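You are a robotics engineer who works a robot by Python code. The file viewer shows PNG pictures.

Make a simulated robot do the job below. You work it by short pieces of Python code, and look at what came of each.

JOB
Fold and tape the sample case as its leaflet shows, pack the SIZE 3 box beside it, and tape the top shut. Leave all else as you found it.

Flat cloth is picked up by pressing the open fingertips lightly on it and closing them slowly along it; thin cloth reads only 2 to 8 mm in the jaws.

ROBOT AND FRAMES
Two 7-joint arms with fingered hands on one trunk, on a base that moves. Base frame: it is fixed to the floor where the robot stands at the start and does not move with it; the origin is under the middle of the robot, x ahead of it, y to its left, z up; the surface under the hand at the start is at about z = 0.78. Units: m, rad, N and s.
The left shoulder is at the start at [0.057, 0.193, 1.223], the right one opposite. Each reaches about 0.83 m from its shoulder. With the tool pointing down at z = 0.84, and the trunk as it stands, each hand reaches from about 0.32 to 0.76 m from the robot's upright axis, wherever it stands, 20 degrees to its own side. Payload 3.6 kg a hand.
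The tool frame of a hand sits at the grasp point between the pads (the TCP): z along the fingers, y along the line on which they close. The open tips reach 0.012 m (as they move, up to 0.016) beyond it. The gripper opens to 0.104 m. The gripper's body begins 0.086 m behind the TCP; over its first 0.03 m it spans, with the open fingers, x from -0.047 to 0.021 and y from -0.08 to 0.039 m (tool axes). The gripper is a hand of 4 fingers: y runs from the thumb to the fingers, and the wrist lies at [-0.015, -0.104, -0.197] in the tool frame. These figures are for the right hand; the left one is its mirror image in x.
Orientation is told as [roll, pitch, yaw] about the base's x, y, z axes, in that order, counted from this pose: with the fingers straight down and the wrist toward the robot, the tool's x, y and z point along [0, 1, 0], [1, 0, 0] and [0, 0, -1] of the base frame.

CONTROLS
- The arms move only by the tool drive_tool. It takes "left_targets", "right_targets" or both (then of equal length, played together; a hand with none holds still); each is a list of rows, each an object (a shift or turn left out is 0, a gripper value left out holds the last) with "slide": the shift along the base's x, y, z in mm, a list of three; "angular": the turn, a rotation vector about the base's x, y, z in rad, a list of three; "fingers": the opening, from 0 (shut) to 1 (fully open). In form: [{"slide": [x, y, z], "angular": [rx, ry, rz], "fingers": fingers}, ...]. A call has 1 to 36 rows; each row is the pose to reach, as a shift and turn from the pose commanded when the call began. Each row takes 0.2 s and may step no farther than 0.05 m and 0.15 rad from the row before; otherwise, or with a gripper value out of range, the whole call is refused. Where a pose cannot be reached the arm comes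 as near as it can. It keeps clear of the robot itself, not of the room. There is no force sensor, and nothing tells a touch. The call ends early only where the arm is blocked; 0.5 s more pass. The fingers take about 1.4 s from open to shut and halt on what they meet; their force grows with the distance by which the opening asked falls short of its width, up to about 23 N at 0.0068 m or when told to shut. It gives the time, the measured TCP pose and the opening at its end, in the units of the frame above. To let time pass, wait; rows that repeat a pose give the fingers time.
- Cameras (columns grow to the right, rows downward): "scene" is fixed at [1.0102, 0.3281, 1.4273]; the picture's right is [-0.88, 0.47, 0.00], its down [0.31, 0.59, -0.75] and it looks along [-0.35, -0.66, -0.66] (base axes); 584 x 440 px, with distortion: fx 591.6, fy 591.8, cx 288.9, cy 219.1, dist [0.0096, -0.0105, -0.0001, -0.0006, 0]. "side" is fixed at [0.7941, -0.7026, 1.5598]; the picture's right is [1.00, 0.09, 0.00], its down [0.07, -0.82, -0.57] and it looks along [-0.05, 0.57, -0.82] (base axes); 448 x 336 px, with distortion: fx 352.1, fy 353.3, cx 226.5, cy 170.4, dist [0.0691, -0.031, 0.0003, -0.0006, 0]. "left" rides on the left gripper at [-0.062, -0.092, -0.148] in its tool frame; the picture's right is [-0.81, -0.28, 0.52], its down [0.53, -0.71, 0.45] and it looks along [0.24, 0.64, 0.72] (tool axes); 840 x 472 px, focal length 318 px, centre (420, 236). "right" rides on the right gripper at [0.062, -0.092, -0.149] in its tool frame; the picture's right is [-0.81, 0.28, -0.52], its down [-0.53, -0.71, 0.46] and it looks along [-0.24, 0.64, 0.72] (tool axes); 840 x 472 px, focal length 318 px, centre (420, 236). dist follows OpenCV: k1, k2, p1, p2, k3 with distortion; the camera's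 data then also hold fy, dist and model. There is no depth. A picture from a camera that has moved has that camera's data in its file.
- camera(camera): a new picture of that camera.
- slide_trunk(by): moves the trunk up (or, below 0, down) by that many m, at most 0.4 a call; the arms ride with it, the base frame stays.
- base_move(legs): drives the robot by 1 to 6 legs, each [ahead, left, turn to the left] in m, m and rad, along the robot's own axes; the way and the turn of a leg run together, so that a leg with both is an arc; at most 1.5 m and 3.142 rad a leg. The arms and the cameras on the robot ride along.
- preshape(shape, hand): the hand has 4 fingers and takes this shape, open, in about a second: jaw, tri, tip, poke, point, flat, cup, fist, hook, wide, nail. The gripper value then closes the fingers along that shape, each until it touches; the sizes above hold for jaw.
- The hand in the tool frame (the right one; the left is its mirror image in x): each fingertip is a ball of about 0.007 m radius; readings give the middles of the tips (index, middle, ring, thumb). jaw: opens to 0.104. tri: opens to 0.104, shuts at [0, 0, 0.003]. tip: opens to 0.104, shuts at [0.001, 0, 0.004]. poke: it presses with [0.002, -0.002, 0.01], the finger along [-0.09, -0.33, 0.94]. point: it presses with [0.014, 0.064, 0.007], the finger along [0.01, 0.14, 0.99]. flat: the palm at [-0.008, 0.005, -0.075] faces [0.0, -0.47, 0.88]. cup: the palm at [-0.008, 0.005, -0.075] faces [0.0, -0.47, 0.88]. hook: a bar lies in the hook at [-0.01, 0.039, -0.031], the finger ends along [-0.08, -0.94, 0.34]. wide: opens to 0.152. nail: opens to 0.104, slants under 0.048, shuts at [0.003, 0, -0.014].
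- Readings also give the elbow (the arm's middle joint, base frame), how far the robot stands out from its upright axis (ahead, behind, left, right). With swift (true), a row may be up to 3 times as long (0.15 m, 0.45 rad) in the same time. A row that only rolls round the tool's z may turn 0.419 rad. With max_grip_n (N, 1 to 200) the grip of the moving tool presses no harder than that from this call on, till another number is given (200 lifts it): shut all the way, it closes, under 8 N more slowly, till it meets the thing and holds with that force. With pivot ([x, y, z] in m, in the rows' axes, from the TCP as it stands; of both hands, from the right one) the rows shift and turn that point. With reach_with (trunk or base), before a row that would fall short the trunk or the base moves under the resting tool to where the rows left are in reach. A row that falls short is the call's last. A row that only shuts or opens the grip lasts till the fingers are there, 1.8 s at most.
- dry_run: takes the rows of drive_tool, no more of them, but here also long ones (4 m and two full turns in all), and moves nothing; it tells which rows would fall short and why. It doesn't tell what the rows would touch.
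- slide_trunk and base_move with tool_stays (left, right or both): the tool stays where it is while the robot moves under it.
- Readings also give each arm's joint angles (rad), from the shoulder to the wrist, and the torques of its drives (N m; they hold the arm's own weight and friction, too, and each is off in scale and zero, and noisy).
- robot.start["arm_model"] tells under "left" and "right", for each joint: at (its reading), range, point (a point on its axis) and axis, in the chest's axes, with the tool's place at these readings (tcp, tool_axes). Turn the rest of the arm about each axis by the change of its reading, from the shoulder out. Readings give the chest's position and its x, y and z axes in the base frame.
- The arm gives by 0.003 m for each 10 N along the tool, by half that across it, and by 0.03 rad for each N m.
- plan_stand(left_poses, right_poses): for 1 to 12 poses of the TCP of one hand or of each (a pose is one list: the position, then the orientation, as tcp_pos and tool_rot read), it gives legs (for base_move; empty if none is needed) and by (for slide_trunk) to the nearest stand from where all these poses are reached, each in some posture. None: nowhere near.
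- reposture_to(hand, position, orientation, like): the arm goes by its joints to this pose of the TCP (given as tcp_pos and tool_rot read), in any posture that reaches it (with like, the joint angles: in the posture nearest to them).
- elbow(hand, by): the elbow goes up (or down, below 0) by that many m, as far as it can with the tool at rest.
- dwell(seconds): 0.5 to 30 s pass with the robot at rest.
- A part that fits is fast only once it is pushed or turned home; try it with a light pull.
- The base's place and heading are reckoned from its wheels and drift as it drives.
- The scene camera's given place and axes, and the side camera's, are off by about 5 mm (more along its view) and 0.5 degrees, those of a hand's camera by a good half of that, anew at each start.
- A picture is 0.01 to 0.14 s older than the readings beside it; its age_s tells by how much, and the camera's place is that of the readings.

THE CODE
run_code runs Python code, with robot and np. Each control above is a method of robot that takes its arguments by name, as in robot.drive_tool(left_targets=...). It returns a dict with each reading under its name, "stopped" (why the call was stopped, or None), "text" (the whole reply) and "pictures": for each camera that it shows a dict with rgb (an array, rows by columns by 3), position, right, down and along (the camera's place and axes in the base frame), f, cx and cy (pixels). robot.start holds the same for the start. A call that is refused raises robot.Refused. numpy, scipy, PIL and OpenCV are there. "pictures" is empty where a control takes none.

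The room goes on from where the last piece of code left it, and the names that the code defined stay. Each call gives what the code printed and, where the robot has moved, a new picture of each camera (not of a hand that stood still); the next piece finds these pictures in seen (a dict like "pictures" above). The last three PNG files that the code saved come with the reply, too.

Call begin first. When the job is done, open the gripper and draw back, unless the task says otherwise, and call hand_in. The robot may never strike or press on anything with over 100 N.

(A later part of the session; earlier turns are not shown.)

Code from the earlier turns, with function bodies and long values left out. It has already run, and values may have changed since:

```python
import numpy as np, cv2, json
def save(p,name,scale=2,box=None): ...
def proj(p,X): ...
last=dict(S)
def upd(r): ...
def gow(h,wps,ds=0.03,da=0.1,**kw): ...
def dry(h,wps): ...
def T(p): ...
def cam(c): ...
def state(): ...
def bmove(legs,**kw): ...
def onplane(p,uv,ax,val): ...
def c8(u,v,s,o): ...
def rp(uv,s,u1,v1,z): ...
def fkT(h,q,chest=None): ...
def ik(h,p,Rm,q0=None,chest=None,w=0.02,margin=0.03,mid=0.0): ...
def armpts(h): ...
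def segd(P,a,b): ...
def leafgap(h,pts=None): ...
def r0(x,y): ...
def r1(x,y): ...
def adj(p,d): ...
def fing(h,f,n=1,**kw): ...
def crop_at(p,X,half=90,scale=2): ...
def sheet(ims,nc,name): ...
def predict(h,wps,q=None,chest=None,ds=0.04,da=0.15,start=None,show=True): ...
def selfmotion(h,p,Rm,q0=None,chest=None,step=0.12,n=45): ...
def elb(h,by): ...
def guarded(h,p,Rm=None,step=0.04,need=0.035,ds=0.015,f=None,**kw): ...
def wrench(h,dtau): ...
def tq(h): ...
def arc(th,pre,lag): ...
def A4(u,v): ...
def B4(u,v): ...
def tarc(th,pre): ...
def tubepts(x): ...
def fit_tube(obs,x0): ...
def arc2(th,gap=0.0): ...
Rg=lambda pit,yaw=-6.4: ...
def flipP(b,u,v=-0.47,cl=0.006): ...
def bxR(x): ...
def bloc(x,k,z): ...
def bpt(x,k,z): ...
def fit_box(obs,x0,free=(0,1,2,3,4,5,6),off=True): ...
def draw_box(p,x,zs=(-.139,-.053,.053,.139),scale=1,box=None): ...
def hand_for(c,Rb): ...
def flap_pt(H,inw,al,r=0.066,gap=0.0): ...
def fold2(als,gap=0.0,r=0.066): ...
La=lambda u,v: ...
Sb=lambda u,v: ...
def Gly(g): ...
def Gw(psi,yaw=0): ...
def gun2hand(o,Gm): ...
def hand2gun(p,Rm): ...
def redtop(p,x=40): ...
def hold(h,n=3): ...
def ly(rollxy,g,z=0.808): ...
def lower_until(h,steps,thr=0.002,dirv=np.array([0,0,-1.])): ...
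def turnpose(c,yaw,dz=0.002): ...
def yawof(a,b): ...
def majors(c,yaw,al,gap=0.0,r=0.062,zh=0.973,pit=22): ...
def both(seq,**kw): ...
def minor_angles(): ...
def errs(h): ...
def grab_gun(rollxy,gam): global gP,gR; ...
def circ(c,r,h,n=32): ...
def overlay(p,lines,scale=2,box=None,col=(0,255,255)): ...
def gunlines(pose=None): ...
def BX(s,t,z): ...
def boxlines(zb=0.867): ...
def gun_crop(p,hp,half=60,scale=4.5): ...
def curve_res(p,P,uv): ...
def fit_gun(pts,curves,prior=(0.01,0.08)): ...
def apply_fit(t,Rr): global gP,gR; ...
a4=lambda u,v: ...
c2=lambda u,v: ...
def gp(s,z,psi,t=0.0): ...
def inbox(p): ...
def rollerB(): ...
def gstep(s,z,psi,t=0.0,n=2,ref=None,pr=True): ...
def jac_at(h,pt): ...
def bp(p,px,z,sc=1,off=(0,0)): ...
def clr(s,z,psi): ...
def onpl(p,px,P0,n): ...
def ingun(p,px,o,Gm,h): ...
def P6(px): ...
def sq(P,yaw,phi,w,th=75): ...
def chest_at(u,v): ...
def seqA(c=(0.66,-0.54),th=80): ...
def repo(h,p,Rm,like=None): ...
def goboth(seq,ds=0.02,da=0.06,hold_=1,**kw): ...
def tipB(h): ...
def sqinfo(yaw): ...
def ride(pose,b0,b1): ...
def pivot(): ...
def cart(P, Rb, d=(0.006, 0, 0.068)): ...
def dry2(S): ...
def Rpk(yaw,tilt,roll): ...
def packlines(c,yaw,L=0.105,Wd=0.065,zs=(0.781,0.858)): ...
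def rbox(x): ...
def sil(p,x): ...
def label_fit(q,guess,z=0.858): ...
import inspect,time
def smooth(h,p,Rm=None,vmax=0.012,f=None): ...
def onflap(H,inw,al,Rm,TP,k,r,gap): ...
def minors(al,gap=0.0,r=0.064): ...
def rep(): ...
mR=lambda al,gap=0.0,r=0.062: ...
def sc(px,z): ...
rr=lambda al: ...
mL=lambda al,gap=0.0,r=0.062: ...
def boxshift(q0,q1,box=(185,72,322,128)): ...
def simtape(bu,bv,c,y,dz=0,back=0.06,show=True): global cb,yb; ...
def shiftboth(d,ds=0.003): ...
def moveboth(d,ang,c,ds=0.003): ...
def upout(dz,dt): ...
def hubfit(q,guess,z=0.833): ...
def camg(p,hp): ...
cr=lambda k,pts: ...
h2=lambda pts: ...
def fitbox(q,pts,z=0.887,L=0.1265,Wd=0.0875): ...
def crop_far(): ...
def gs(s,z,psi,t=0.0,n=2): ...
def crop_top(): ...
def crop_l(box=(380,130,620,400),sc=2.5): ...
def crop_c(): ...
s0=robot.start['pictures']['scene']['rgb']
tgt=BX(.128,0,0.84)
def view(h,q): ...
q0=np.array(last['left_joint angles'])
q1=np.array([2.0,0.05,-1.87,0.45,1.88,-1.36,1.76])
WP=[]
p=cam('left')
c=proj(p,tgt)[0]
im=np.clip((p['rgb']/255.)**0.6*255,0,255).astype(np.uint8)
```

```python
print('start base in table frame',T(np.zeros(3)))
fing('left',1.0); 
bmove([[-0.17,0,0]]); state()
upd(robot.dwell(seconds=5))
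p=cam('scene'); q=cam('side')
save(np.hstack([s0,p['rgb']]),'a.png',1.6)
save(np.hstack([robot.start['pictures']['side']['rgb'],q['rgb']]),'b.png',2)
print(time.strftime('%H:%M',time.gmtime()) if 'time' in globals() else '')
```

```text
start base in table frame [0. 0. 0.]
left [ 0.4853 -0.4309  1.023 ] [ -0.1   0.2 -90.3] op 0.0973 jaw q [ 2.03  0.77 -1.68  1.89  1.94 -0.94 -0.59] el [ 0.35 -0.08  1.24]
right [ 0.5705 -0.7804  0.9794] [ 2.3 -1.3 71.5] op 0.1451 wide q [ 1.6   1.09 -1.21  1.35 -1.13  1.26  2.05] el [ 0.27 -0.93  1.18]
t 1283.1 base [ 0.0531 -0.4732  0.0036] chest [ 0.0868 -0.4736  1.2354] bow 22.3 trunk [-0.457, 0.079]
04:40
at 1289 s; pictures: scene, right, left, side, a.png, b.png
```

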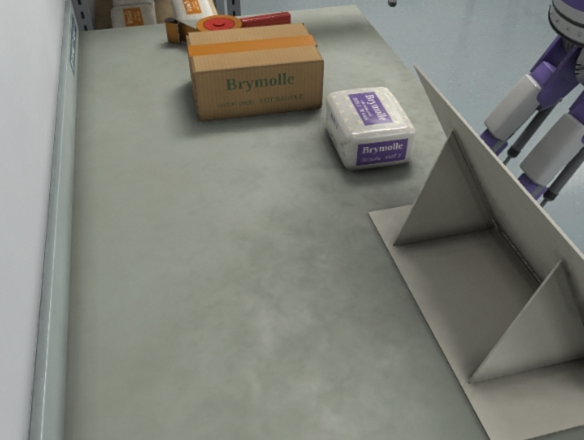

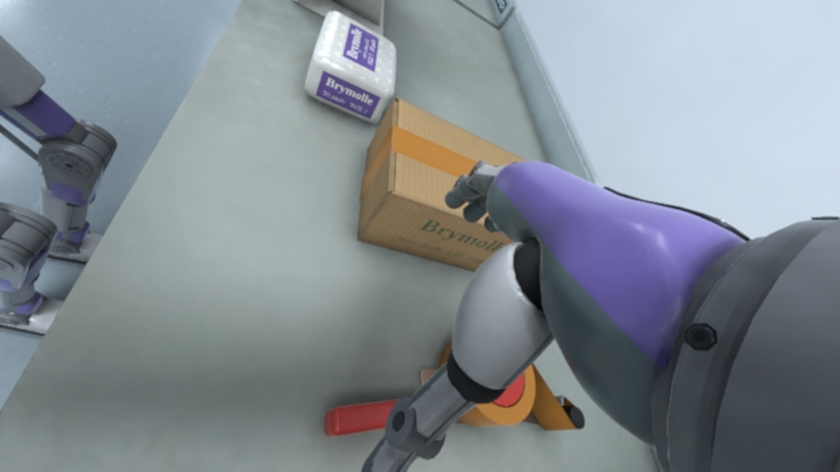

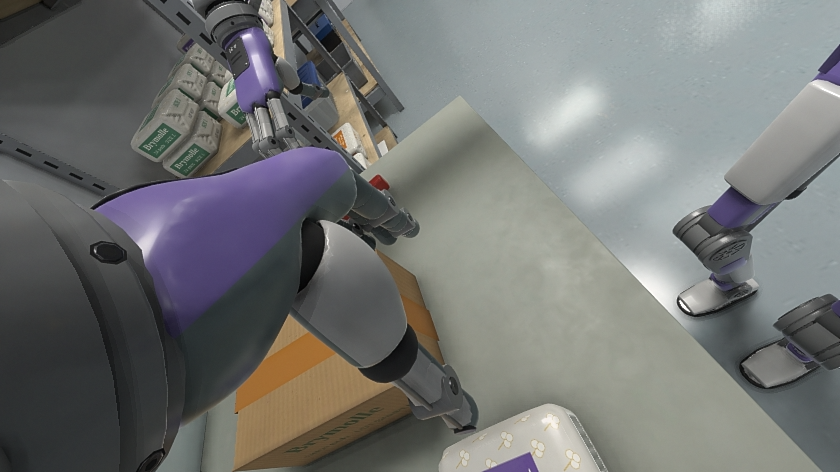

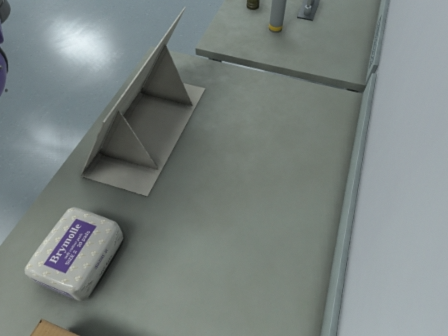

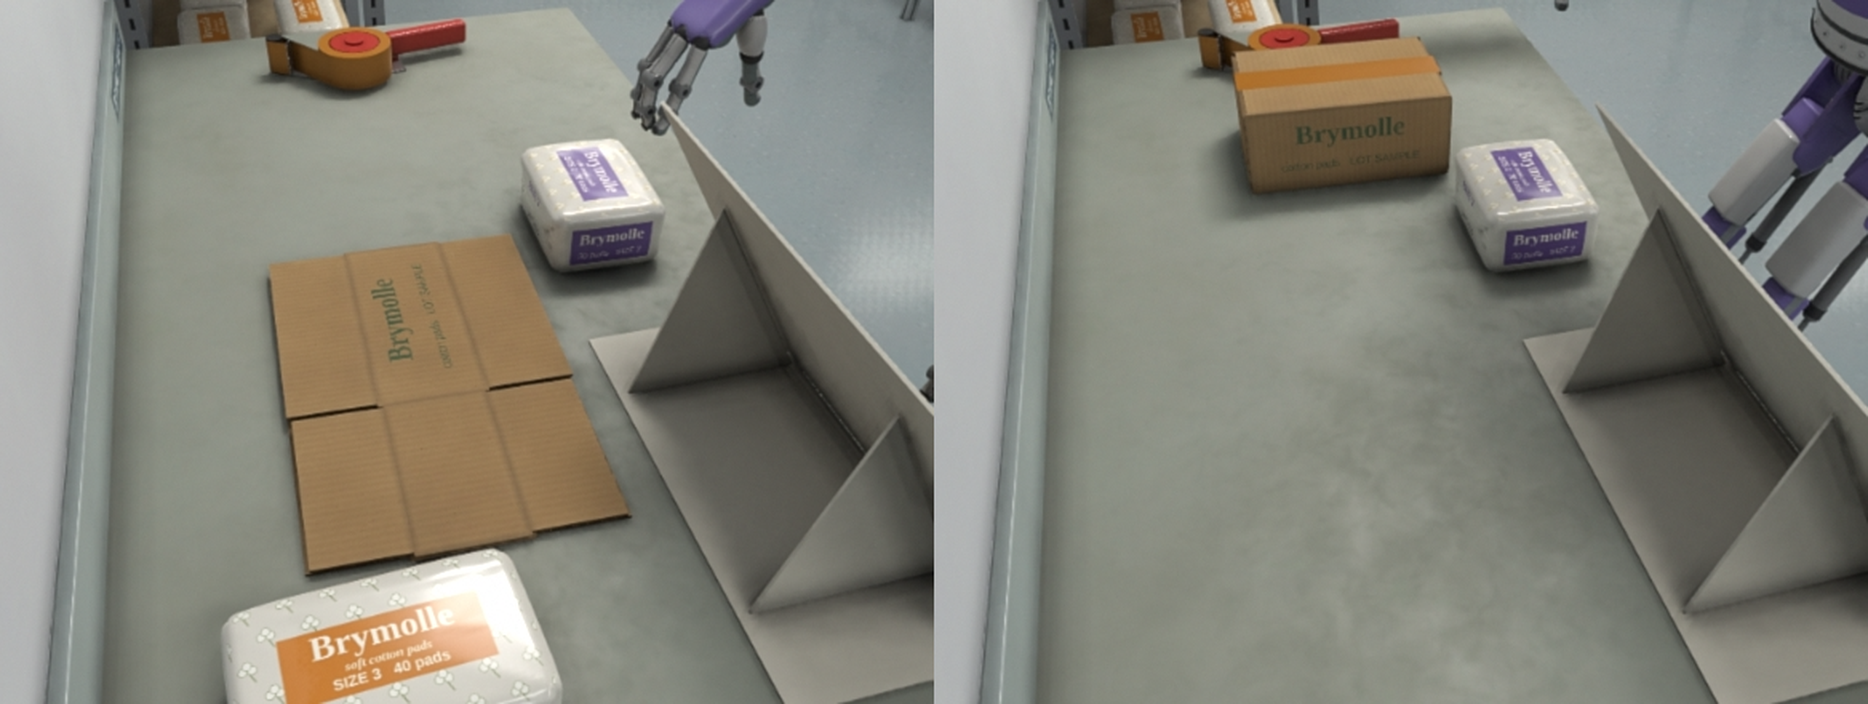

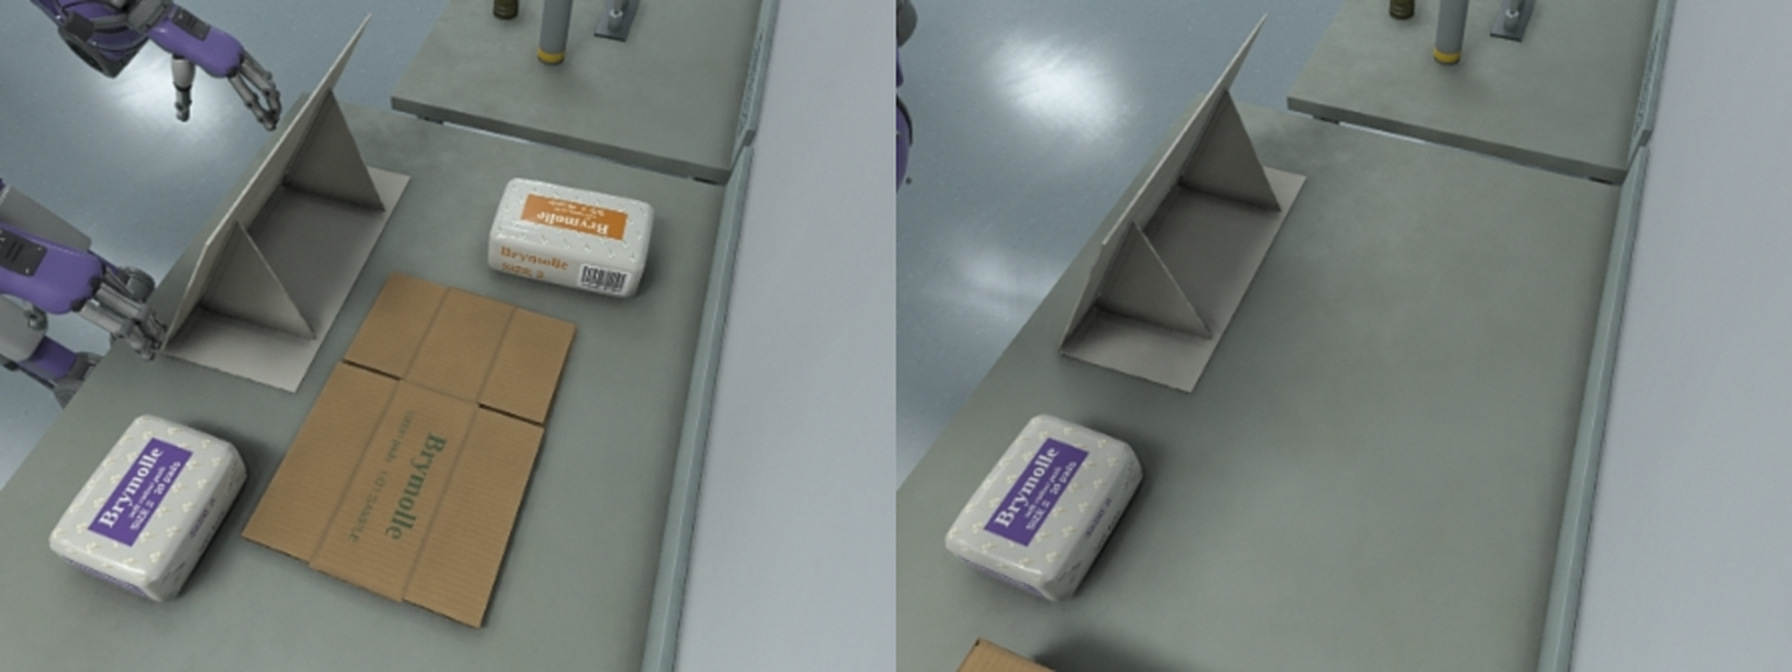

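Request:
hand_in()

```text
Handed in.
```

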